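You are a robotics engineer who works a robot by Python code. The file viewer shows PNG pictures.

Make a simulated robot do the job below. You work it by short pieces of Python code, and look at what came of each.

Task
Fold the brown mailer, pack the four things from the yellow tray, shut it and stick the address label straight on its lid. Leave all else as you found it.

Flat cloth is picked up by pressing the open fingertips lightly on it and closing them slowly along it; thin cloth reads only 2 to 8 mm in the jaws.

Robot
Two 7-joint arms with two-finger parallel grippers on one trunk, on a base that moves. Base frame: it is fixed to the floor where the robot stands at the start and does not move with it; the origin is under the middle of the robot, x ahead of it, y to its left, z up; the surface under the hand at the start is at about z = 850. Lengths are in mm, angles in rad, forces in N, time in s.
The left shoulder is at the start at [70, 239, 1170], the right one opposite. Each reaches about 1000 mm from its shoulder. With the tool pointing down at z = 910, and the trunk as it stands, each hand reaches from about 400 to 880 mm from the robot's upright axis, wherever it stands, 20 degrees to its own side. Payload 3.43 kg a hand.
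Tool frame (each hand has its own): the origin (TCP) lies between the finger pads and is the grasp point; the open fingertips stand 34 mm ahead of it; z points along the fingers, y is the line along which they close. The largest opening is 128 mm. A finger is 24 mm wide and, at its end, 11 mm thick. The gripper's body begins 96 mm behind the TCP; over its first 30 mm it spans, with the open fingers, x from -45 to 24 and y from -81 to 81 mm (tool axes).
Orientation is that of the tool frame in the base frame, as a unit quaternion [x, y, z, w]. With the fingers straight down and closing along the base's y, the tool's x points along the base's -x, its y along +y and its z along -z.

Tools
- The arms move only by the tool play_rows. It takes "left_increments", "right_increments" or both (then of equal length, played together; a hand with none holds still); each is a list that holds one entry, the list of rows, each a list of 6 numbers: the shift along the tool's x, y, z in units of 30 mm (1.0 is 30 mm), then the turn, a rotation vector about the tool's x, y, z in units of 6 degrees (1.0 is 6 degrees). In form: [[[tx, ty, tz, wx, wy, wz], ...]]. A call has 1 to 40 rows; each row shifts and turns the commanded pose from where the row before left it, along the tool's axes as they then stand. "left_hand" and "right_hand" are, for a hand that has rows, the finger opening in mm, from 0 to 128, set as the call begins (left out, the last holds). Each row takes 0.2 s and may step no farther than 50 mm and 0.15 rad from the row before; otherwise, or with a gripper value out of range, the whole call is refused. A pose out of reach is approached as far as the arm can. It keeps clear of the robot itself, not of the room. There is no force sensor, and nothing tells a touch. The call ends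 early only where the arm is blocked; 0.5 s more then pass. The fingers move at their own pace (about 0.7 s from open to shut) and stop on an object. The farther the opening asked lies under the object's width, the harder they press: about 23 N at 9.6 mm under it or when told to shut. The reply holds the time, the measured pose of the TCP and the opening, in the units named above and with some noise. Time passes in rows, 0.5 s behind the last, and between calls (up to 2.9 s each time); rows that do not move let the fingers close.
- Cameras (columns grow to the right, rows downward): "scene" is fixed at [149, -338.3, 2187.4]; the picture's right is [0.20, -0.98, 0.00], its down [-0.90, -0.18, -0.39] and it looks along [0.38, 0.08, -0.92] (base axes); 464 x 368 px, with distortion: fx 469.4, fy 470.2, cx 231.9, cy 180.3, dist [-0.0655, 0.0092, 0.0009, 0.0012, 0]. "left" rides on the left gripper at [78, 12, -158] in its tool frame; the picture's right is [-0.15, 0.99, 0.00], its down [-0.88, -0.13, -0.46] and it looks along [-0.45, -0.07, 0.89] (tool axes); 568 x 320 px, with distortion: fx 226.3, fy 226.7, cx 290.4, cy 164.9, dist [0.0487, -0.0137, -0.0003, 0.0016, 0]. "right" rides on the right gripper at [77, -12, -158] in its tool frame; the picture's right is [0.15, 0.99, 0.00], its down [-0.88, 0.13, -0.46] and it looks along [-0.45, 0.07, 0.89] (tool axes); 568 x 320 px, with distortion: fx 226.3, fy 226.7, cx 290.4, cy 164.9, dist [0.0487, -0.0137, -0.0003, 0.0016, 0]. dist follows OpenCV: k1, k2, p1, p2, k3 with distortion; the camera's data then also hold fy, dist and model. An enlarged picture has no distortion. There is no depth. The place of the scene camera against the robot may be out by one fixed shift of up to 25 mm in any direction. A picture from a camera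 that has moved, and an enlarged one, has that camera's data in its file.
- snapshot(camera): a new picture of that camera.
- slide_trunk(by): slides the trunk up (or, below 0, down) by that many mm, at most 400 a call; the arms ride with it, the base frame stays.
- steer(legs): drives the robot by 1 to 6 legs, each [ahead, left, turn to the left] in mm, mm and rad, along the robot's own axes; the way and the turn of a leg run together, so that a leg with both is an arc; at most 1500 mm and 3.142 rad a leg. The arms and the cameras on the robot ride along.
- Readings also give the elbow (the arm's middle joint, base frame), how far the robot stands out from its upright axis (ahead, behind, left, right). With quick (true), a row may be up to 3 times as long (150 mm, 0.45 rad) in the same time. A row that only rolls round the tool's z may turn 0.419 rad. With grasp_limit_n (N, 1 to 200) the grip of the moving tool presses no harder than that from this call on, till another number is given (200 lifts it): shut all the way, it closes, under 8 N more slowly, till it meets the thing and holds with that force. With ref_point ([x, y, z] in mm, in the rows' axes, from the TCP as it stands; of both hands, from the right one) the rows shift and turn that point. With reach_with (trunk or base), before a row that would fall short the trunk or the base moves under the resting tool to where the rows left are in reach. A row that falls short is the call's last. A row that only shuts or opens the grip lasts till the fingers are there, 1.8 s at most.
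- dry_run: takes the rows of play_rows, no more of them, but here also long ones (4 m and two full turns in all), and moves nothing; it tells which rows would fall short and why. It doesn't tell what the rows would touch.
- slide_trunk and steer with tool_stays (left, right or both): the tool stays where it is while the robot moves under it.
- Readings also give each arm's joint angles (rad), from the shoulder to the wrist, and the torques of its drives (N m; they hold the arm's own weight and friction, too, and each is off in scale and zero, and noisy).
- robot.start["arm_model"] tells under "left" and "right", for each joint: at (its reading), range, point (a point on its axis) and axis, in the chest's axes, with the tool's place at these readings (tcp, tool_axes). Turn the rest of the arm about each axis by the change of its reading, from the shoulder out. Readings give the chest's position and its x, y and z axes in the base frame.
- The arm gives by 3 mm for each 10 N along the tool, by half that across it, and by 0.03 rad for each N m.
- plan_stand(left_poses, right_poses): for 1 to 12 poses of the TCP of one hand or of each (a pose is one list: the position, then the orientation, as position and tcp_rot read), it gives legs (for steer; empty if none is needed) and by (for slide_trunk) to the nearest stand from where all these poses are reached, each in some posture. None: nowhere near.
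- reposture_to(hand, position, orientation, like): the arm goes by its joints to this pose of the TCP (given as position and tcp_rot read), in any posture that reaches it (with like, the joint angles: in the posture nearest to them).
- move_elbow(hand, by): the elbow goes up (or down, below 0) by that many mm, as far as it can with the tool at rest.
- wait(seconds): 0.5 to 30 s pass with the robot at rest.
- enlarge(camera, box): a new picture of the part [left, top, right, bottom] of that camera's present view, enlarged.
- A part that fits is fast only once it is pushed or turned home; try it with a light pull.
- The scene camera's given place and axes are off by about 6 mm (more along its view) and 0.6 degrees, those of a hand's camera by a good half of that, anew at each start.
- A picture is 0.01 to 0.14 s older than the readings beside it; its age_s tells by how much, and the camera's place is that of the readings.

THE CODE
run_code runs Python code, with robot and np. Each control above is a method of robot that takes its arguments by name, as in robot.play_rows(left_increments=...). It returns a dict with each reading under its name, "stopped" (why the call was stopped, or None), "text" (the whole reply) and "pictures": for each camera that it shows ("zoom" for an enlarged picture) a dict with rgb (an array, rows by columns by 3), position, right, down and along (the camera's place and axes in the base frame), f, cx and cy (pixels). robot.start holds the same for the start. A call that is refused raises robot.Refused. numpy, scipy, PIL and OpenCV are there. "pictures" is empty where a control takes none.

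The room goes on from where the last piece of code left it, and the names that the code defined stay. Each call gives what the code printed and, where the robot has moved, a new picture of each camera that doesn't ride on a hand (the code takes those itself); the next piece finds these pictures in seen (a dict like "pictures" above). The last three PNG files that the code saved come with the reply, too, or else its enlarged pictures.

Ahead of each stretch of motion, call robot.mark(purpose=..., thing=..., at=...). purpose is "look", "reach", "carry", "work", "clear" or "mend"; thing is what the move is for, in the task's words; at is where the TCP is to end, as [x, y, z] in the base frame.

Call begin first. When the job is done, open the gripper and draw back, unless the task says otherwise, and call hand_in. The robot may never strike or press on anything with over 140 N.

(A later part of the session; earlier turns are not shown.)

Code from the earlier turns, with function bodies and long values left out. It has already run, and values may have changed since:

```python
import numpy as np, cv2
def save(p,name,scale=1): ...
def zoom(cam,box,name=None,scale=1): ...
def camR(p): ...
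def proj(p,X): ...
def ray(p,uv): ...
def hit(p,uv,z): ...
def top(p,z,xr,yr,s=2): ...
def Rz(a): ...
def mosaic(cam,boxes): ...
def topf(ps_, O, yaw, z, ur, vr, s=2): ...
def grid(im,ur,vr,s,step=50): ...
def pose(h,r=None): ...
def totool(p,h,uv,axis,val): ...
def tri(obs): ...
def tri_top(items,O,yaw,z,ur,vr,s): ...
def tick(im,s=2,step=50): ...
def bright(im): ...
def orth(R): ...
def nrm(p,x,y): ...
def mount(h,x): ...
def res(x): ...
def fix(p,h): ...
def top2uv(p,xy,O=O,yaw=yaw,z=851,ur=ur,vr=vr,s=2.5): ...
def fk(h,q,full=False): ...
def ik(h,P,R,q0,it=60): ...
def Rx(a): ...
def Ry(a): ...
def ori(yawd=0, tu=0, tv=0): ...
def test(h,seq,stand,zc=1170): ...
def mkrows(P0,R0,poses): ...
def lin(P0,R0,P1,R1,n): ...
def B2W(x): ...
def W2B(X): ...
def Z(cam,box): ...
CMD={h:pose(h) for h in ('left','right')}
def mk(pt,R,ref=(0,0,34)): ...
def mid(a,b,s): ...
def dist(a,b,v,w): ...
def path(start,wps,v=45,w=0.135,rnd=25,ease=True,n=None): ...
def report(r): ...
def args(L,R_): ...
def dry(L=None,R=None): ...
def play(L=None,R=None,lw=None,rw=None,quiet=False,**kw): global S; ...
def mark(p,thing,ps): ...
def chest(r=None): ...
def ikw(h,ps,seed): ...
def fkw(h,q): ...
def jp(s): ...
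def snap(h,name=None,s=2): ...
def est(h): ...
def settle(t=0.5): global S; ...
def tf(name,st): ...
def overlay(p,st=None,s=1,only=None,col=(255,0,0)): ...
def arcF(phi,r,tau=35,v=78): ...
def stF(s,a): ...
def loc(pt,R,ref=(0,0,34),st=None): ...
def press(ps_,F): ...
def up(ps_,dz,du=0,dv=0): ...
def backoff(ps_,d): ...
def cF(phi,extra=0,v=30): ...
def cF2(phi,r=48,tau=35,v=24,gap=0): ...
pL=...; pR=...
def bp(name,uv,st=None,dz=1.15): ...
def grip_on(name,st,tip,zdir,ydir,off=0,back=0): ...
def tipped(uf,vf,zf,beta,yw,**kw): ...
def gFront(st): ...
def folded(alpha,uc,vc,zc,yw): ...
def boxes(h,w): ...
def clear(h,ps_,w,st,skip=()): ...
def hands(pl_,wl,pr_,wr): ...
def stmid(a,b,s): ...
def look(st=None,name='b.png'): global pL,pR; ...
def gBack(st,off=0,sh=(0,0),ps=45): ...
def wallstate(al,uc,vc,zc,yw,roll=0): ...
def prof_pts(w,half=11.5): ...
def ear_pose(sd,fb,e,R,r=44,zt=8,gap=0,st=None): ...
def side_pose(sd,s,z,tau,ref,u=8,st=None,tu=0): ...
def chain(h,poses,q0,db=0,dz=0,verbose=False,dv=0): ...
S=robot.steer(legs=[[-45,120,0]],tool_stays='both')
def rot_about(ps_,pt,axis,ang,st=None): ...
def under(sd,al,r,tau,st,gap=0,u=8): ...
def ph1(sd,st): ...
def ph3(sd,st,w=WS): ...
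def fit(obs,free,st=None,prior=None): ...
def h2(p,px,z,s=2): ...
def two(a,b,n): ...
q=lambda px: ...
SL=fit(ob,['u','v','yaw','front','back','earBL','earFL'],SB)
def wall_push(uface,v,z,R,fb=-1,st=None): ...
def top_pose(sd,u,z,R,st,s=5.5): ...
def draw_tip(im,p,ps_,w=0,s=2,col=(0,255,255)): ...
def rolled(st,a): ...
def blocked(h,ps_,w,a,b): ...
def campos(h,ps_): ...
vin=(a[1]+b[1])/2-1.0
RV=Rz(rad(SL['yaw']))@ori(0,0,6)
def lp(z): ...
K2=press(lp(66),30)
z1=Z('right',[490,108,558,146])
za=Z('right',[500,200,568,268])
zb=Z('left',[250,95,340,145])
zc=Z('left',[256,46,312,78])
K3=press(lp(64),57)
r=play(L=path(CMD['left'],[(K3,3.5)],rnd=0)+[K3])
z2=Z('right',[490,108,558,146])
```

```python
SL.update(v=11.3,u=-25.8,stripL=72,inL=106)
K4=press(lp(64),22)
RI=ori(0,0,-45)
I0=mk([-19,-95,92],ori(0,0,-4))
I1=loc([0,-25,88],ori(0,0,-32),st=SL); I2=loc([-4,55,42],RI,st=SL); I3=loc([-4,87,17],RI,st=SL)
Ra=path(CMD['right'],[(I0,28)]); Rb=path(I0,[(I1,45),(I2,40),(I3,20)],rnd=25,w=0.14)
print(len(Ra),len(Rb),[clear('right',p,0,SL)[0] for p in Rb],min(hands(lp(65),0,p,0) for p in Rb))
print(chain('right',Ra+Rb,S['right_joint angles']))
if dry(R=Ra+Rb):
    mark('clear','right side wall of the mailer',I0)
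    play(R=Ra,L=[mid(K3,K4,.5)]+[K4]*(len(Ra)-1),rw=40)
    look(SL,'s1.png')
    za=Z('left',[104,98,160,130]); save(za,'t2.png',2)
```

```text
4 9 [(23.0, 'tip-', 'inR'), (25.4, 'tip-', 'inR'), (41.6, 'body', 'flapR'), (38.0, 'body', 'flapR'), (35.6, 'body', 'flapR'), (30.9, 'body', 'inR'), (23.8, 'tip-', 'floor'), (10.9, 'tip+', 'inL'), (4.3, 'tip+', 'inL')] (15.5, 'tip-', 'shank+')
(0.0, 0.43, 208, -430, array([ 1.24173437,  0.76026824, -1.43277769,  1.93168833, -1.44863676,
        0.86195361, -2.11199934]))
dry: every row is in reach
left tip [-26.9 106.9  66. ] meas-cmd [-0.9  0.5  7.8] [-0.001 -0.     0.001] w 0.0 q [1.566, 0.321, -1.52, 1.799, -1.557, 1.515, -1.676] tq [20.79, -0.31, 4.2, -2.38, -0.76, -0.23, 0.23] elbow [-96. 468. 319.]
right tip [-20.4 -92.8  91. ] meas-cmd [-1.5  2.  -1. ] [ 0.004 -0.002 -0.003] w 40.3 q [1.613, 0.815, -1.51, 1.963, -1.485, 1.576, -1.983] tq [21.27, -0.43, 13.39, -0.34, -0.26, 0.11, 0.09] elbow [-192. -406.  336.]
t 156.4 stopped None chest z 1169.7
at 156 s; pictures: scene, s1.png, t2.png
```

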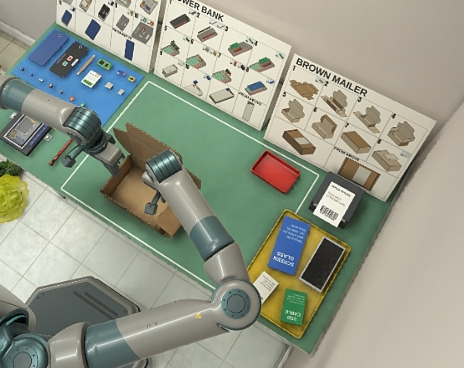

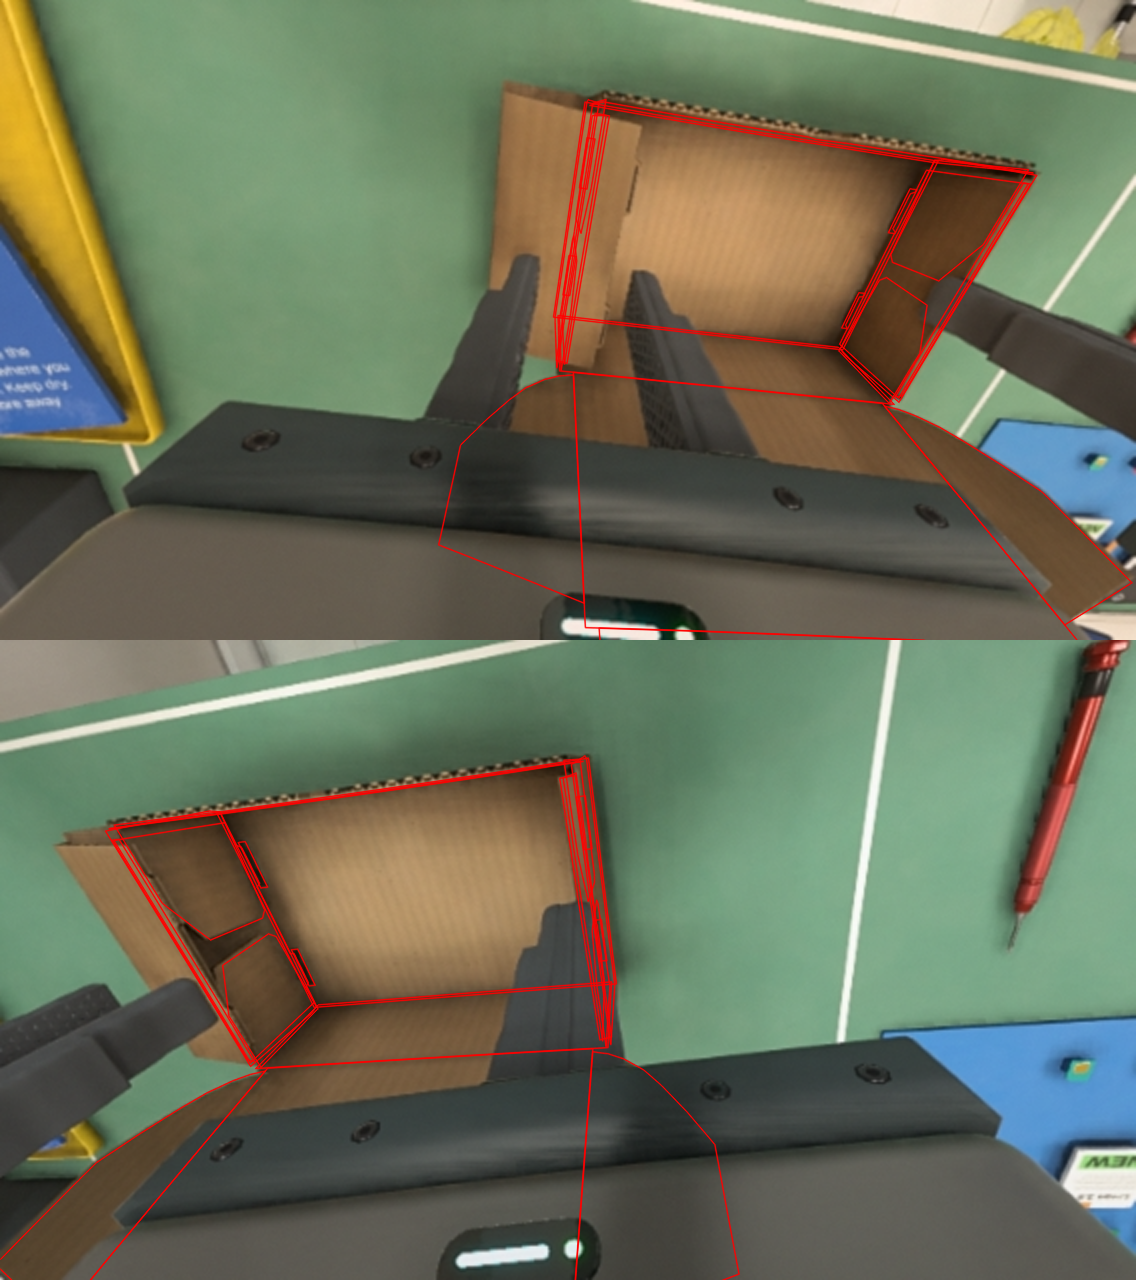

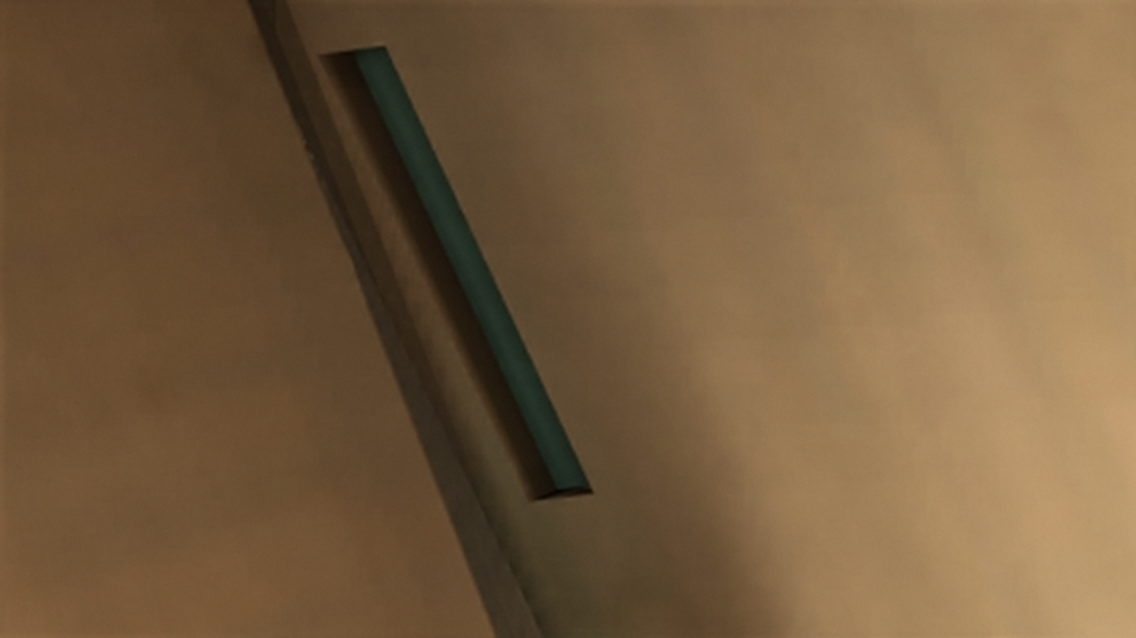

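```python
ob=[(pR,2,'inR',(-63.3,-177),(504,94),-1.2),(pR,2,'inR',(-60.3,-237.7),(642,126),-1.2),(pL,2,'inR',(-63.3,-177),(58,845-640),-1.2),(pL,2,'inR',(63.3,-177),(190,1052-640),-1.2),(pR,2,'inR',(60.3,-237.7),(594,372),-1.2)]
SO=fit(ob,['outR','inR'],dict(SL,outR=55,stripR=55,inR=65))
print(bp('inR',(0,-177),SO,0).round(1),bp('inR',(0,-240),SO,0).round(1),[clear('right',p,0,SO)[0] for p in Rb])
mark('reach','left side wall of the mailer: inner wall',I3)
play(R=Rb,rw=0)
look(SO,'s1.png')
```

```text
{'outR': 50.0, 'inR': 57.8} res mm [ 0.   0.9 -1.4  1.7 -2.4  1.1  5.3  3.5 -1.9 -1.2]
[ -27.2 -135.3   55.5] [-26.6 -75.1  74.2] [(17.4, 'tip+', 'inR'), (12.6, 'tip-', 'inR'), (27.0, 'tip-', 'inR'), (38.0, 'body', 'flapR'), (35.6, 'body', 'flapR'), (23.7, 'body', 'inR'), (9.3, 'body', 'inR'), (10.9, 'tip+', 'inL'), (4.3, 'tip+', 'inL')]
left tip [-26.9 106.9  66. ] meas-cmd [-0.9  0.5  7.8] [-0.001 -0.     0.001] w 0.0 q [1.569, 0.321, -1.518, 1.799, -1.552, 1.517, -1.676] tq [20.29, -0.13, 4.23, -2.38, -0.56, -0.03, 0.14] elbow [-94. 469. 320.]
right tip [-28.9 101.5  15.5] meas-cmd [ 0.1  3.1 -1.5] [0.001 0.    0.002] w 0.0 q [1.223, 0.756, -1.403, 1.953, -1.48, 0.88, -2.084] tq [20.42, 1.41, 13.5, 2.29, 0.07, -0.62, 0.03] elbow [-189. -389.  210.]
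t 158.5 stopped None chest z 1167.7
at 159 s; pictures: scene, s1.png
```

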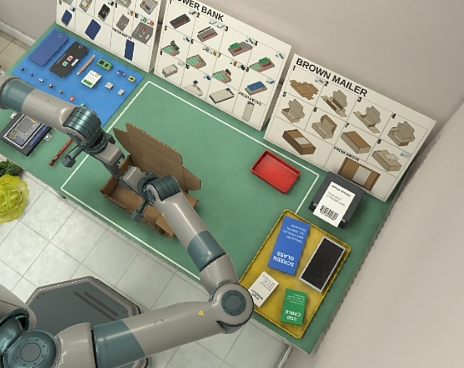

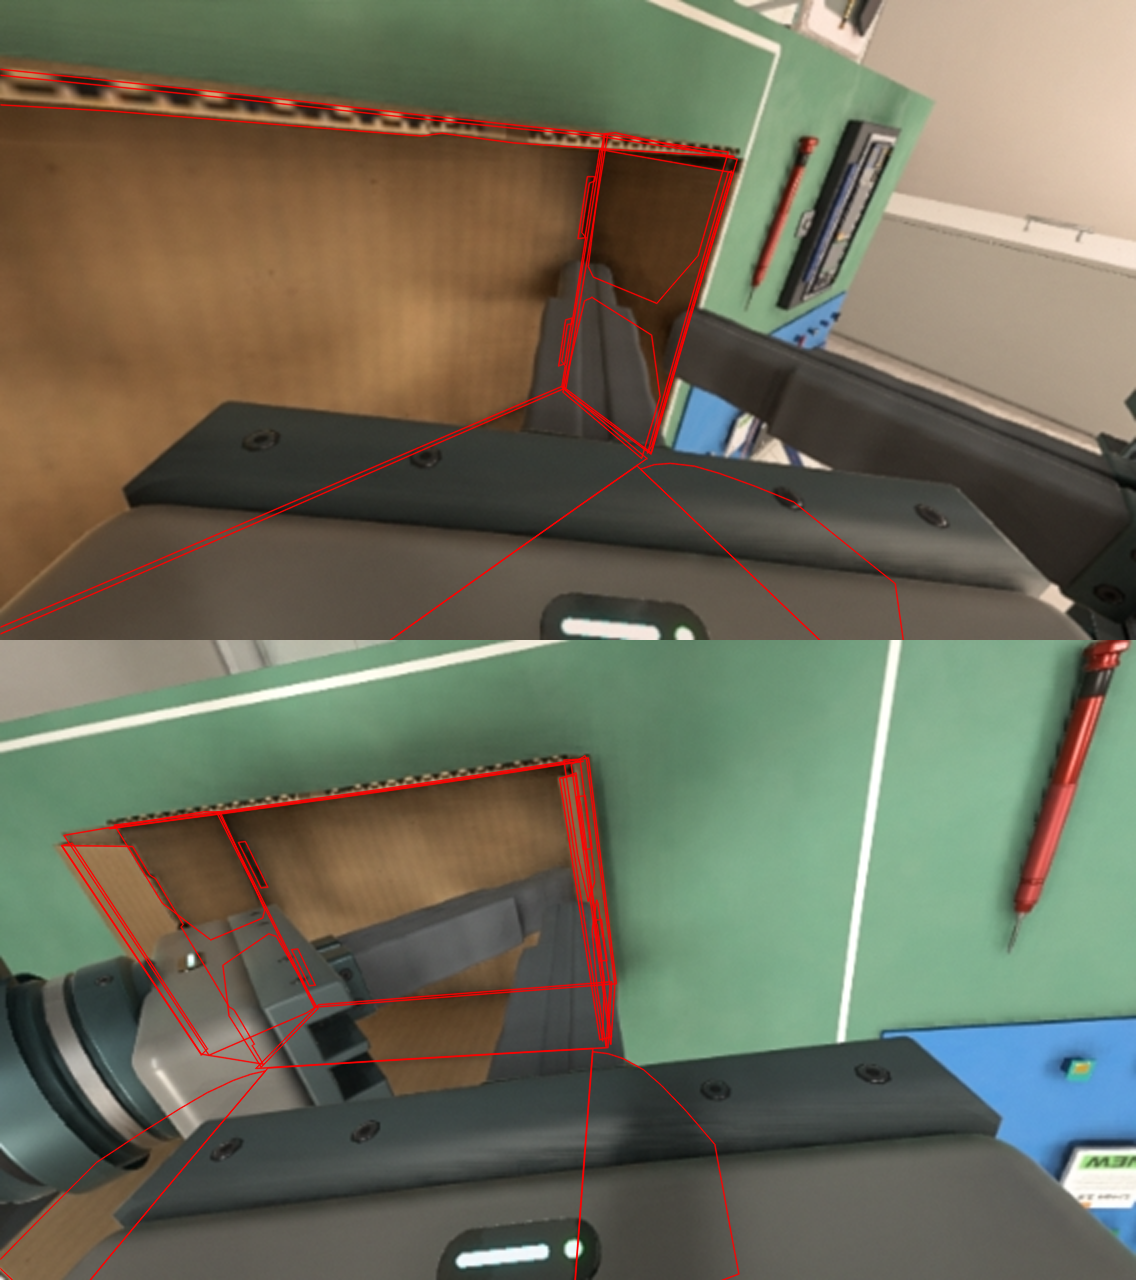

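```python
bxt=[262,84,330,122]
z0=Z('right',bxt)
I4=up(I3,0,0,11)
mark('work','left side wall of the mailer: press inner wall out against the ears',I4)
r=play(R=path(I3,[(I4,3.5)],rnd=0)+[I4])
z1=Z('right',bxt); two(z0,z1,'t2.png'); print(r['text'][:60],'...',r['text'][-120:])
```

```text
left tip [-27.  108.9  65.2] meas-cmd [-1.   2.3  7. ] [ 0.007 -0.001  0.001] w 0.0 q [1.571, 0.321, -1.52, 1.798, -1.552, 1.522, -1.677] tq [21.44, -3.49, 4.45, -1.69, -0.37, -1.21, 0.18] elbow [-94. 469. 320.]
right tip [-28.2 104.7  15.8] meas-cmd [ 0.9 -4.4 -0.9] [-0.009  0.003  0.002] w 0.0 q [1.23, 0.744, -1.407, 1.951, -1.491, 0.888, -2.065] tq [22.32, -2.76, 15.08, 4.08, 0.72, -2.88, 0.07] elbow [-189. -384.  207.]
t 159.8 stopped None chest z 1167.0
time_s: 159.8
left_position: [635.4, 119.6, 949.5]
left_tcp_ ... ition: [126.3, 326.8, 1167.0]
chest axes: [[0.9331, -0.3597, -0.0028], [0.3597, 0.9331, 0.0014], [0.0021, -0.0023, 1.0]]
at 160 s; pictures: scene, t2.png
```

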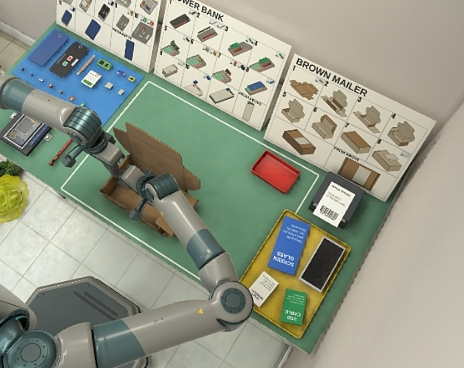

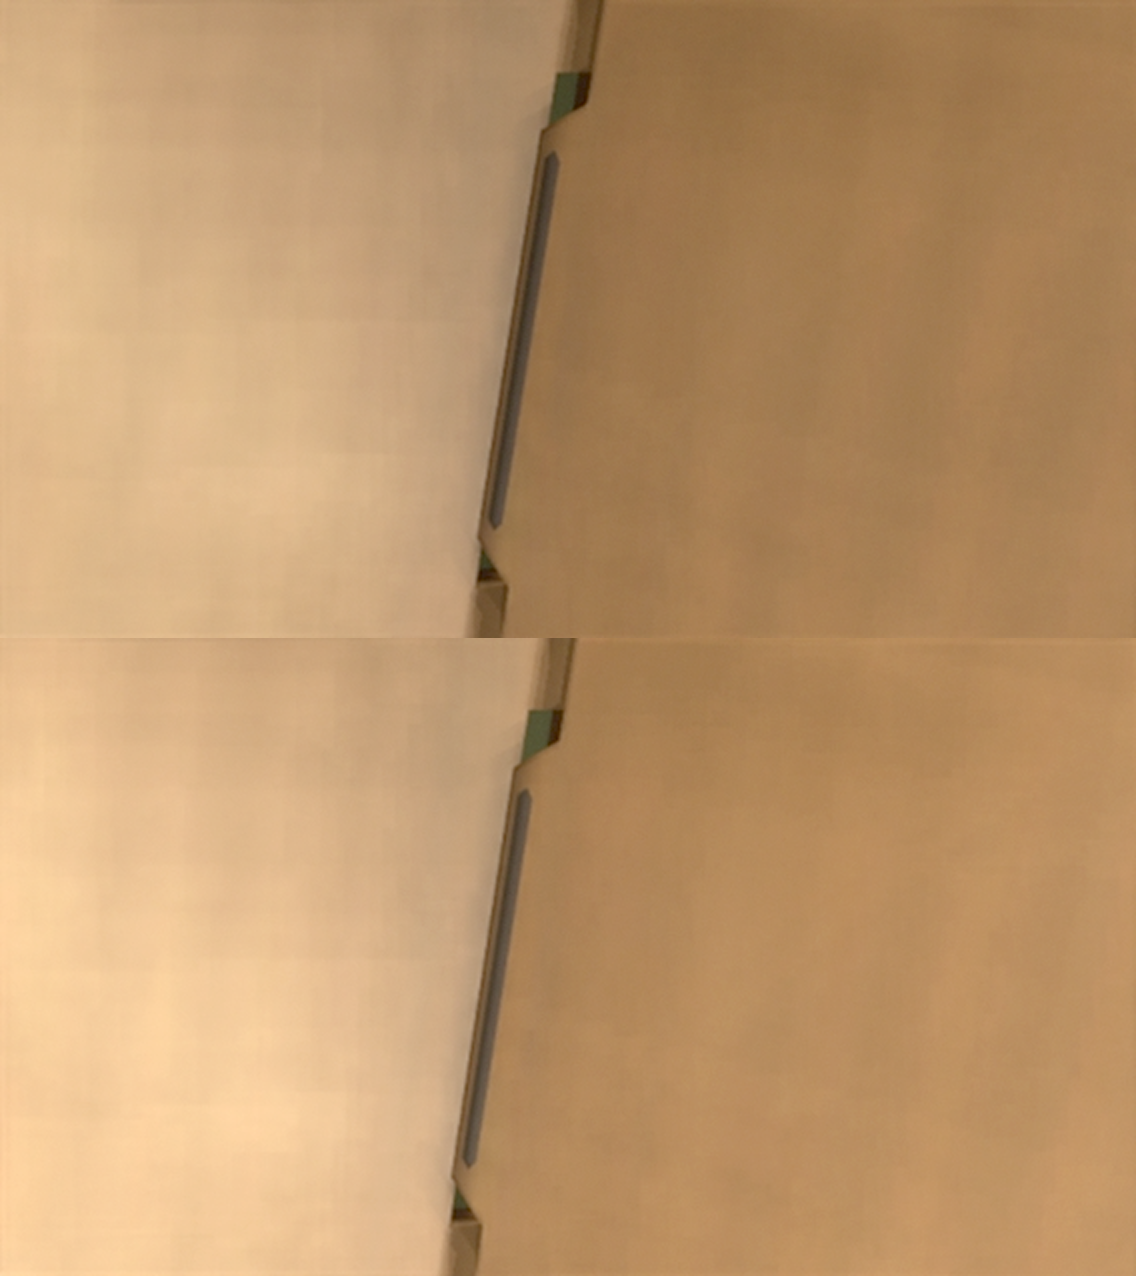

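```python
I5=up(I4,3.5,0,3)
r=play(R=[mid(I4,I5,.5),I5,I5])
z2=Z('right',bxt); two(z1,z2,'t2.png'); print(r['text'][:60],'...',r['text'][-120:])
```

```text
left tip [-24.8 110.2  65. ] meas-cmd [1.2 3.4 6.9] [ 0.013 -0.001  0.003] w 0.0 q [1.573, 0.321, -1.522, 1.799, -1.55, 1.527, -1.676] tq [20.68, -4.85, 5.72, -2.02, -0.37, -2.26, 0.12] elbow [-98. 467. 321.]
right tip [-28.9 109.7  16. ] meas-cmd [ 0.1 -2.2 -4. ] [-0.019  0.003 -0.002] w 0.0 q [1.237, 0.737, -1.41, 1.957, -1.508, 0.894, -2.037] tq [25.06, -4.15, 19.29, 7.17, 2.18, -4.32, 0.06] elbow [-186. -379.  212.]
t 160.8 stopped None chest z 1167.8
time_s: 160.8
left_position: [637.9, 119.8, 949.4]
left_tcp_ ... ition: [128.1, 325.9, 1167.8]
chest axes: [[0.9332, -0.3594, -0.0035], [0.3594, 0.9332, 0.0012], [0.0028, -0.0024, 1.0]]
at 161 s; pictures: scene, t2.png
```

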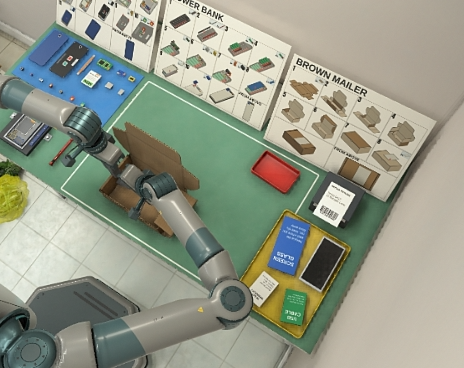

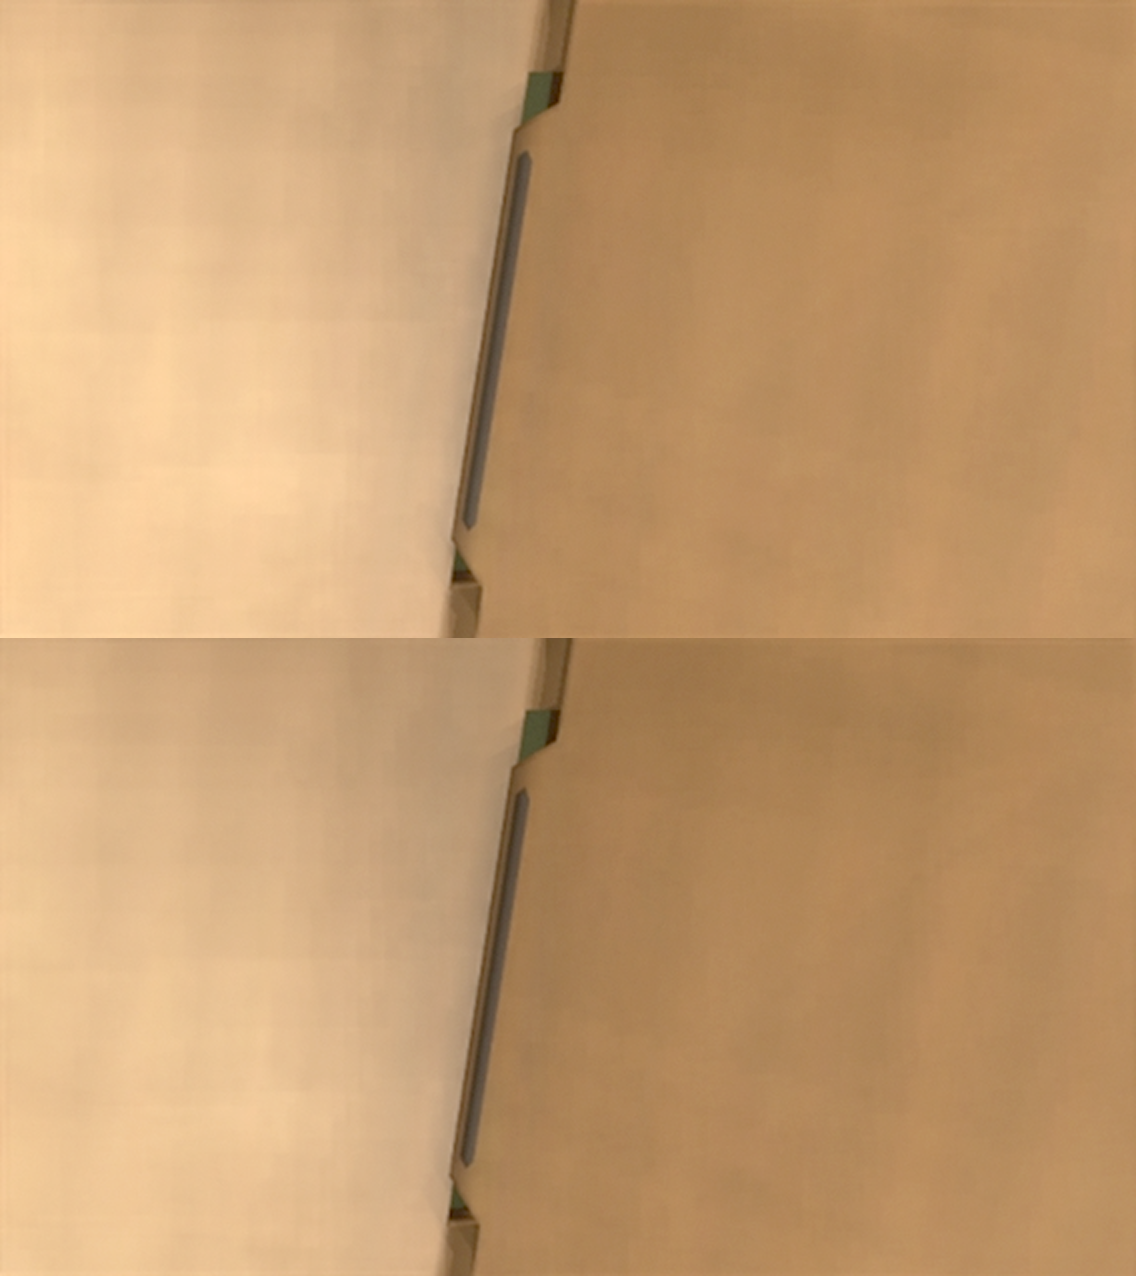

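```python
def force(h,q,dtq):
    q=np.array(q,float); 
    def tipf(q):
        P,R=fkw(h,q)[:2]; return W2B(P+34*R[:,2])
    J=np.array([(tipf(q+1e-4*e)-tipf(q))/1e-4 for e in np.eye(7)])/1000
    F,res,_,_=np.linalg.lstsq(J,np.array(dtq),rcond=None); return F.round(1),(J@F-dtq).round(1)
print('R now',force('right',S['right_joint angles'],np.array([25.06,-4.15,19.29,7.17,2.18,-4.32,0.06])-[20.42,1.41,13.5,2.29,0.07,-0.62,0.03]))
print('R before',force('right',S['right_joint angles'],np.array([22.32,-2.76,15.08,4.08,0.72,-2.88,0.07])-[20.42,1.41,13.5,2.29,0.07,-0.62,0.03]))
free=np.array([28.16,-0.65,9.51,-1.52,-0.17,-0.12,0.33])
print('L now',force('left',S['left_joint angles'],np.array([20.68,-4.85,5.72,-2.02,-0.37,-2.26,0.12])-free))
print('L hard',force('left',S['left_joint angles'],np.array([10.59,-1.66,-3.22,-2.64,-0.9,-0.05,0.28])-free))
print('L B',force('left',[1.134,0.136,-1.363,2.112,-2.574,1.312,0.873],np.array([15.37,3.15,-0.24,-4.18,1.69,2.65,0.11])-[24.09,-2.45,9.49,1.11,-0.76,-0.55,0.28]))
print('R A',force('right',[1.546,0.777,-1.604,1.96,-1.611,1.531,-1.946],np.array([12.54,-2.77,4.32,-0.17,-0.69,-2.73,-0.05])-[21.63,0.64,13.31,0.1,-0.37,-0.19,-0.06]))
print('R Ap',force('right',[1.546,0.777,-1.604,1.96,-1.611,1.531,-1.946],np.array([11.49,0.45,2.2,-0.43,-0.8,-1.13,-0.16])-[21.63,0.64,13.31,0.1,-0.37,-0.19,-0.06]))
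```

```text
Traceback (most recent call last):
  File "code132", line 7, in <module>
    print('R now',force('right',S['right_joint angles'],np.array([25.06,-4.15,19.29,7.17,2.18,-4.32,0.06])-[20.42,1.41,13.5,2.29,0.07,-0.62,0.03]))
                  ~~~~~^^^^^^^^^^^^^^^^^^^^^^^^^^^^^^^^^^^^^^^^^^^^^^^^^^^^^^^^^^^^^^^^^^^^^^^^^^^^^^^^^^^^^^^^^^^^^^^^^^^^^^^^^^^^^^^^^^^^^^^^^^^
  File "code132", line 5, in force
    J=np.array([(tipf(q+1e-4*e)-tipf(q))/1e-4 for e in np.eye(7)])/1000
                 ~~~~^^^^^^^^^^
  File "code132", line 4, in tipf
    P,R=fkw(h,q)[:2]; return W2B(P+34*R[:,2])
                                 ~^~~~~~~~~~
ValueError: setting an array element with a sequence. The requested array has an inhomogeneous shape after 2 dimensions. The detected shape was (2, 3) + inhomogeneous part.
at 161 s; pictures: none, as the robot has not moved
```

```python
def force(h,q,dtq):
    q=np.array(q,float); c,Rc=chest()
    def tipf(q):
        P,R=fk(h,q)[:2]; return W2B(c+Rc@(P+34*R[:,2]))
    J=np.array([(tipf(q+1e-4*e)-tipf(q))/1e-4 for e in np.eye(7)])/1000
    F,res,_,_=np.linalg.lstsq(J,np.array(dtq),rcond=None); return F.round(1),(J@F-dtq).round(1)
print('R now',force('right',S['right_joint angles'],np.array([25.06,-4.15,19.29,7.17,2.18,-4.32,0.06])-[20.42,1.41,13.5,2.29,0.07,-0.62,0.03]))
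print('R before',force('right',S['right_joint angles'],np.array([22.32,-2.76,15.08,4.08,0.72,-2.88,0.07])-[20.42,1.41,13.5,2.29,0.07,-0.62,0.03]))
free=np.array([28.16,-0.65,9.51,-1.52,-0.17,-0.12,0.33])
print('L now',force('left',S['left_joint angles'],np.array([20.68,-4.85,5.72,-2.02,-0.37,-2.26,0.12])-free))
print('L hard',force('left',S['left_joint angles'],np.array([10.59,-1.66,-3.22,-2.64,-0.9,-0.05,0.28])-free))
print('L B',force('left',[1.134,0.136,-1.363,2.112,-2.574,1.312,0.873],np.array([15.37,3.15,-0.24,-4.18,1.69,2.65,0.11])-[24.09,-2.45,9.49,1.11,-0.76,-0.55,0.28]))
print('R A',force('right',[1.546,0.777,-1.604,1.96,-1.611,1.531,-1.946],np.array([12.54,-2.77,4.32,-0.17,-0.69,-2.73,-0.05])-[21.63,0.64,13.31,0.1,-0.37,-0.19,-0.06]))
print('R Ap',force('right',[1.546,0.777,-1.604,1.96,-1.611,1.531,-1.946],np.array([11.49,0.45,2.2,-0.43,-0.8,-1.13,-0.16])-[21.63,0.64,13.31,0.1,-0.37,-0.19,-0.06]))
```

```text
R now (array([-3.8,  7.5, 12.6]), array([ 0.3, -0.3, -0. , -0.1, -0.1,  0.8, -0. ]))
R before (array([0.3, 7.5, 2.9]), array([-0.4, -0.1,  0.6, -0.1,  0. ,  0.5, -0. ]))
L now (array([  2.5,  -9.9, -16.6]), array([ 0.1,  0. , -0.1,  0.3, -0.3, -0.2,  0.2]))
L hard (array([  3.5,  -4. , -37.3]), array([ 0.5, -0.1, -0.6,  0.3, -0.2, -0.3,  0. ]))
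L B (array([  2.6,   0.7, -21.2]), array([-0. , -0. ,  0.2, -0.1,  0.3,  0.1,  0.2]))
R A (array([  4. ,   6.1, -24.6]), array([-1.7,  0.5,  2.3, -0.2, -0. ,  0.6, -0. ]))
R Ap (array([  1.7,  -0.3, -25.4]), array([-1.7,  0.4,  2.3, -0.3,  0. ,  0.9,  0.1]))
at 161 s; pictures: none, as the robot has not moved
```

```python
I6=up(I5,0.5,0,5); K5=up(K4,-3,0,-3)
r=play(R=[mid(I5,I6,.4),mid(I5,I6,.8),I6,I6],L=[mid(K4,K5,.6),K5,K5,K5])
freeR=np.array([20.42,1.41,13.5,2.29,0.07,-0.62,0.03])
print('R',force('right',S['right_joint angles'],np.array(S['right_joint torques'])-freeR),'L',force('left',S['left_joint angles'],np.array(S['left_joint torques'])-free))
z3=Z('right',bxt); two(z2,z3,'t2.png'); print(r['text'][:60],'...',r['text'][-120:])
```

```text
left tip [-26.3 110.3  63.4] meas-cmd [-0.2  5.9  8.3] [0.027 0.001 0.003] w 0.0 q [1.574, 0.314, -1.525, 1.792, -1.552, 1.532, -1.674] tq [18.9, -9.24, 5.75, -1.5, -0.47, -4.53, 0.18] elbow [-94. 466. 319.]
right tip [-28.6 110.9  15.9] meas-cmd [ 0.3 -5.8 -4.4] [-0.028  0.001 -0.002] w 0.0 q [1.243, 0.73, -1.414, 1.955, -1.513, 0.901, -2.026] tq [25.53, -7.17, 22.11, 7.41, 2.56, -6.09, 0.07] elbow [-183. -376.  211.]
t 161.7 stopped None chest z 1168.0
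R (array([-1.5, 14.1, 14. ]), array([ 1.2, -0.5, -0.9, -0. , -0.3,  0.8, -0. ])) L (array([  3.1, -18.8, -21.2]), array([-0.2,  0.3,  0.2,  0.2, -0.1, -0.2,  0.1]))
time_s: 161.7
left_position: [636.4, 119.9, 947.8]
left_tcp_ ... sition: [127.3, 326.7, 1168.0]
chest axes: [[0.9332, -0.3594, -0.003], [0.3594, 0.9332, 0.0009], [0.0025, -0.0019, 1.0]]
at 162 s; pictures: scene, t2.png
```

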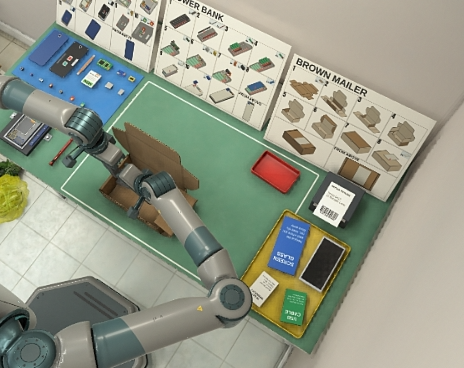

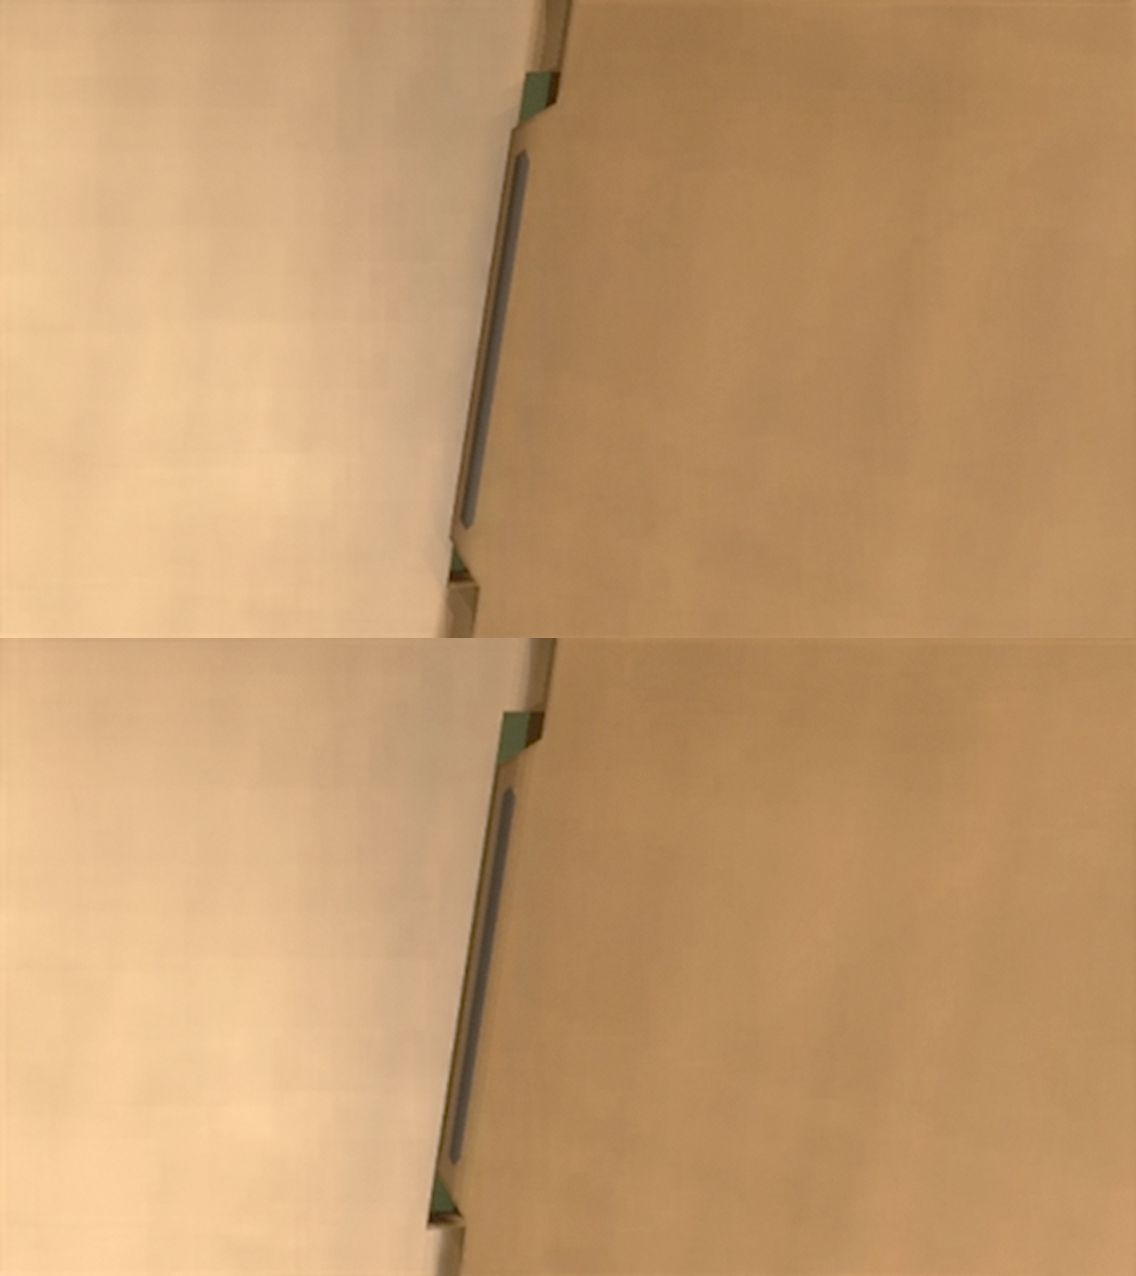

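```python
I7=up(I6,0.5,0,4.5); K6=up(K5,-2,0,-1)
r=play(R=[mid(I6,I7,.5),I7,I7],L=[K6,K6,K6])
def FF(): print('R',force('right',S['right_joint angles'],np.array(S['right_joint torques'])-freeR)[0],'L',force('left',S['left_joint angles'],np.array(S['left_joint torques'])-free)[0])
FF()
z4=Z('right',bxt); two(z3,z4,'t2.png'); print(r['text'][:60],'...',r['text'][-120:])
```

```text
left tip [-25.2 107.8  56.4] meas-cmd [0.8 5.  3.3] [ 0.011 -0.002  0.003] w 0.0 q [1.564, 0.314, -1.529, 1.799, -1.566, 1.52, -1.669] tq [23.27, -5.53, 8.58, -1.13, -0.17, -3.07, 0.29] elbow [-93. 462. 315.]
right tip [-26.7 119.3  15.6] meas-cmd [ 2.5 -2.3 -5.6] [-0.01   0.006  0.001] w 0.0 q [1.232, 0.719, -1.408, 1.948, -1.51, 0.883, -2.033] tq [26.02, -2.87, 22.01, 7.85, 1.79, -4.35, 0.02] elbow [-183. -374.  208.]
t 163.7 stopped None chest z 1167.9
R [-4.7  4.3 17.2] L [  1.1 -11.2 -10.2]
time_s: 163.7
left_position: [636.6, 117.7, 940.8]
left_tcp_ ... ition: [129.0, 326.5, 1167.9]
chest axes: [[0.9333, -0.3591, -0.0044], [0.3591, 0.9333, 0.0007], [0.0038, -0.0022, 1.0]]
at 164 s; pictures: scene, t2.png
```

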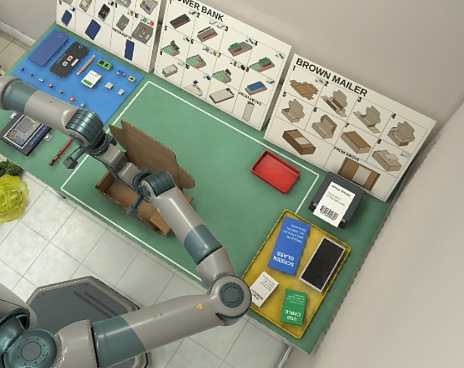

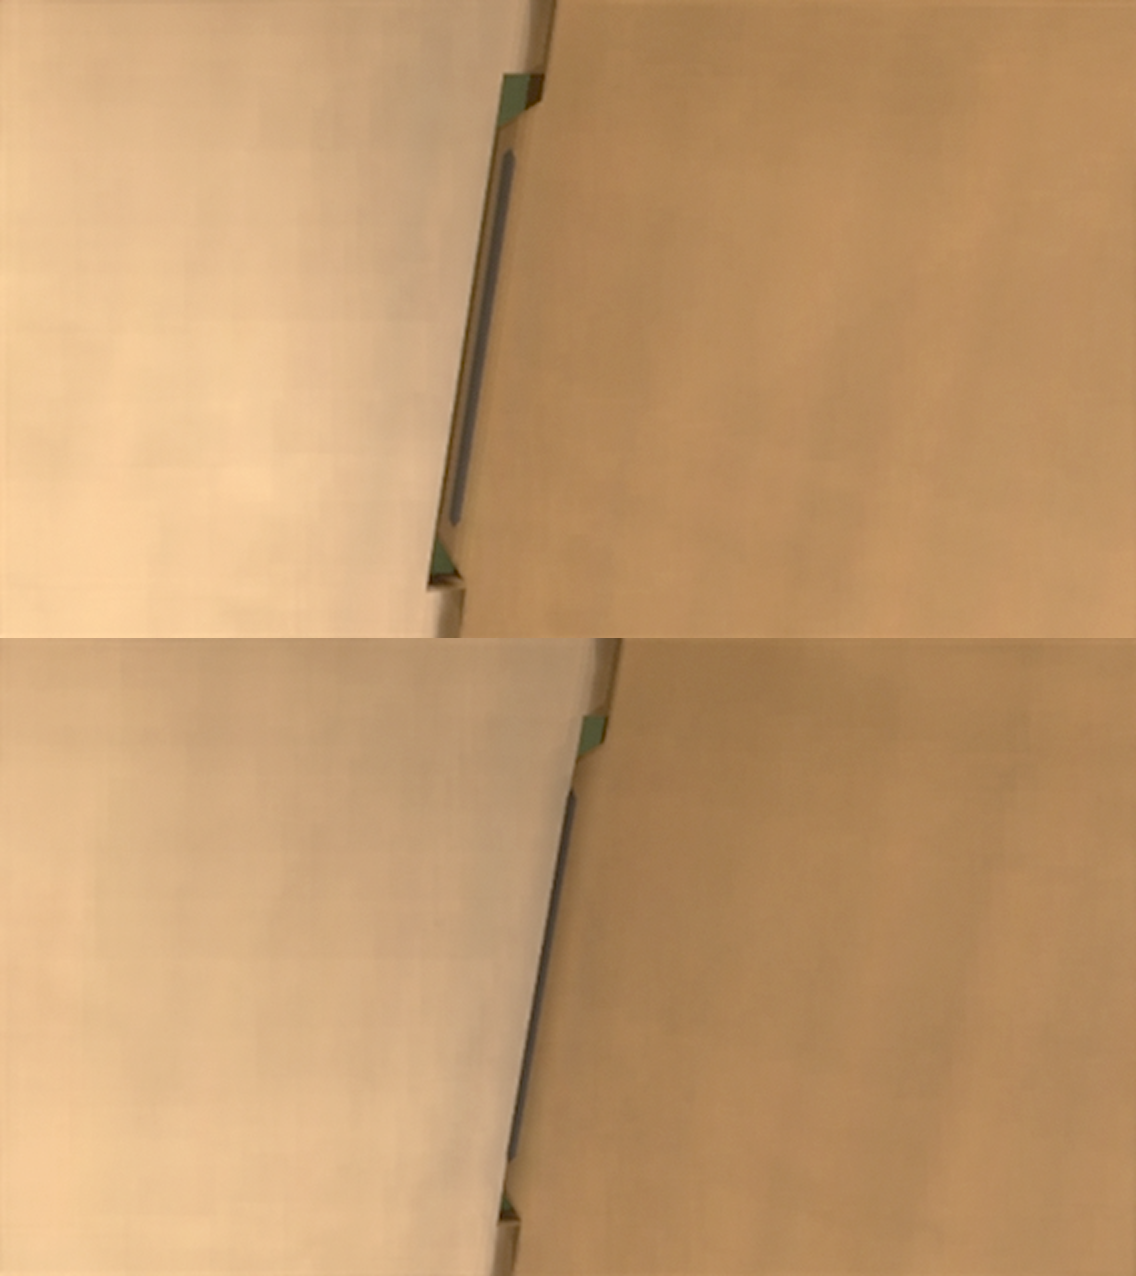

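```python
look(dict(SO,v=19),'s1.png')
za=Z('right',[284,90,310,105]); zb=Z('right',[320,120,400,200]); save(za,'t2.png',2); save(zb,'t3.png',2)
```

```text
at 164 s; pictures: s1.png, t2.png, t3.png
```

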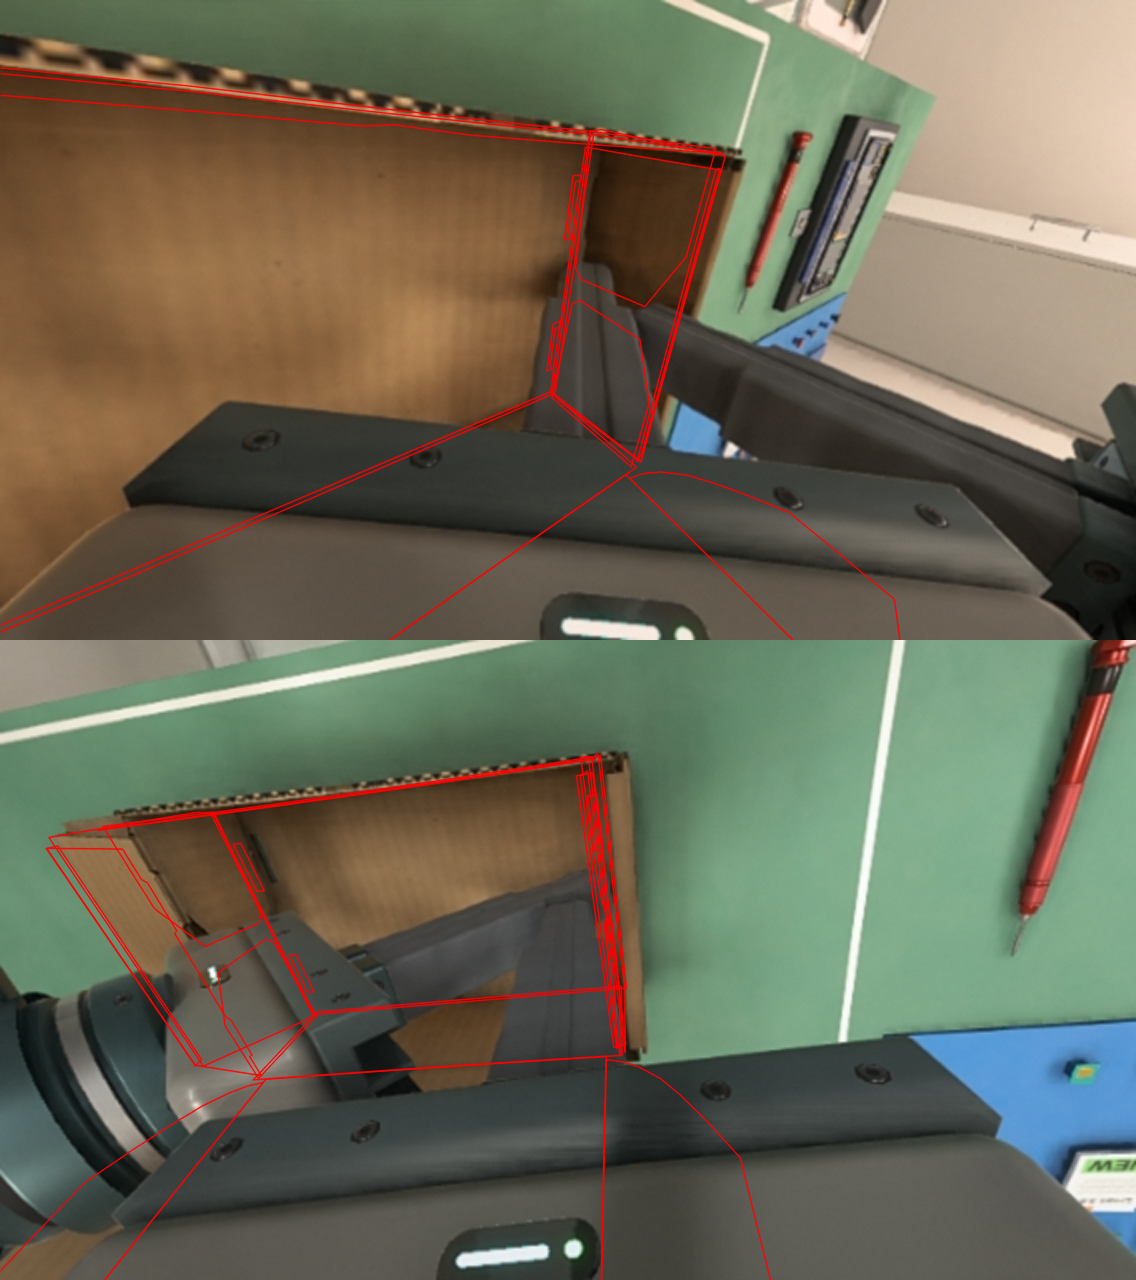

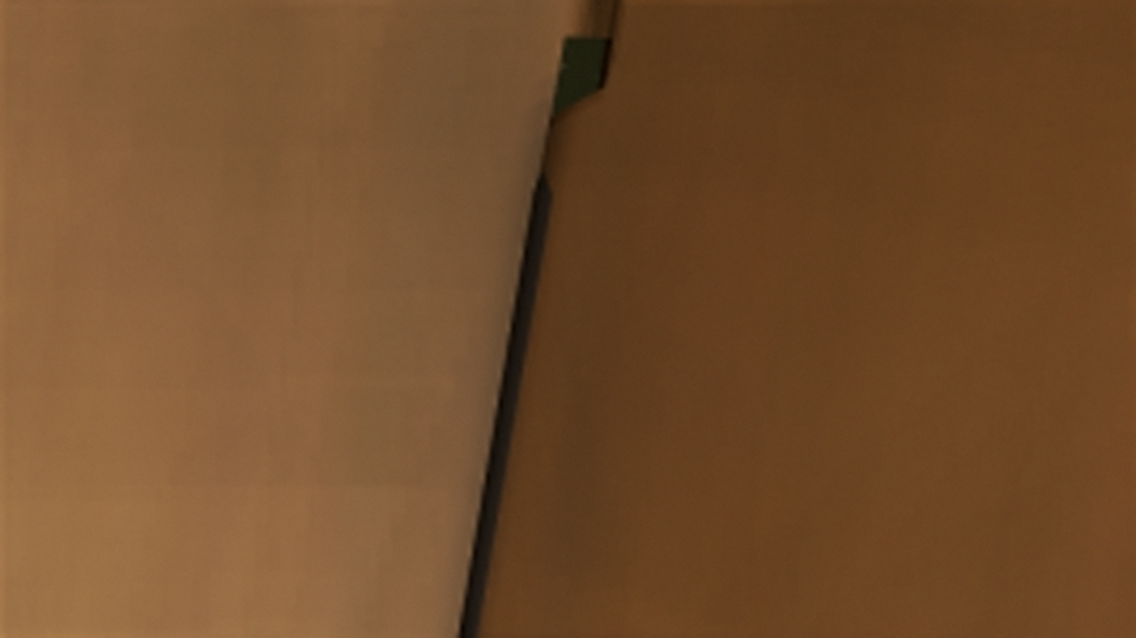

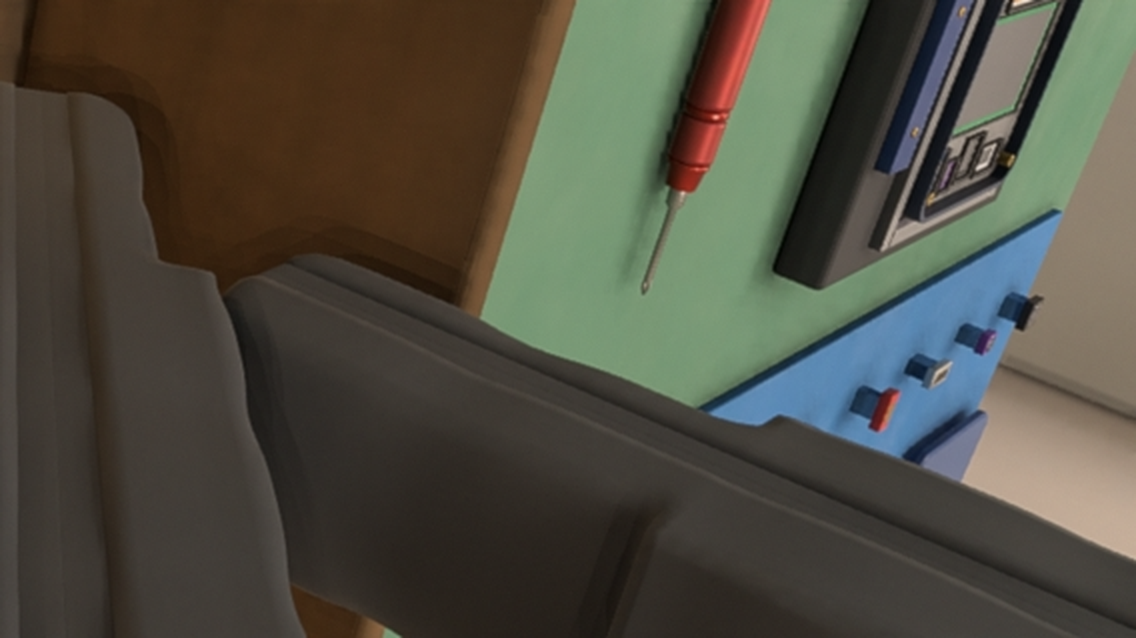

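```python
c=CMD['left']; La=path(c,[(up(c,10,0,4),10),(up(c,30,0,18),16)],rnd=5)
c=CMD['right']; Ra=path(c,[(up(c,-1,0,-14),12),(up(c,22,0,-50),22)],rnd=8,n=len(La))
La=path(CMD['left'],[(up(CMD['left'],10,0,4),10),(up(CMD['left'],30,0,18),16)],rnd=5,n=len(Ra))
print(len(La),len(Ra),[clear('right',p,0,dict(SO,v=27))[0] for p in Ra])
mark('mend','left side wall of the mailer: part the hands',Ra[-1])
play(L=La,R=Ra)
look(dict(SO,v=27),'s1.png')
za=Z('right',[290,80,400,200]); save(za,'t2.png',2)
zb=Z('left',[40,40,330,220]); save(zb,'t3.png',2)
```

```text
5 5 [(0.7, 'tip+', 'inL'), (11.1, 'tip+', 'inL'), (6.6, 'body', 'inR'), (9.1, 'body', 'inR'), (14.1, 'body', 'inR')]
left tip [-24.6 119.   82.5] meas-cmd [ 1.4 -1.4 -0.7] [-0.001 -0.002  0.   ] w 0.0 q [1.588, 0.349, -1.503, 1.819, -1.531, 1.534, -1.684] tq [28.58, -0.62, 9.81, -2.04, -0.13, -0.15, 0.13] elbow [-101.  482.  330.]
right tip [-30.2  73.7  43.4] meas-cmd [-1.1  1.9 -0.1] [0.001 0.    0.002] w 0.0 q [1.244, 0.824, -1.368, 1.984, -1.414, 0.916, -2.121] tq [21.24, 3.08, 15.08, 2.19, -0.01, -0.54, -0.01] elbow [-207. -409.  226.]
t 165.8 stopped None chest z 1171.0
at 166 s; pictures: scene, s1.png, t2.png, t3.png
```

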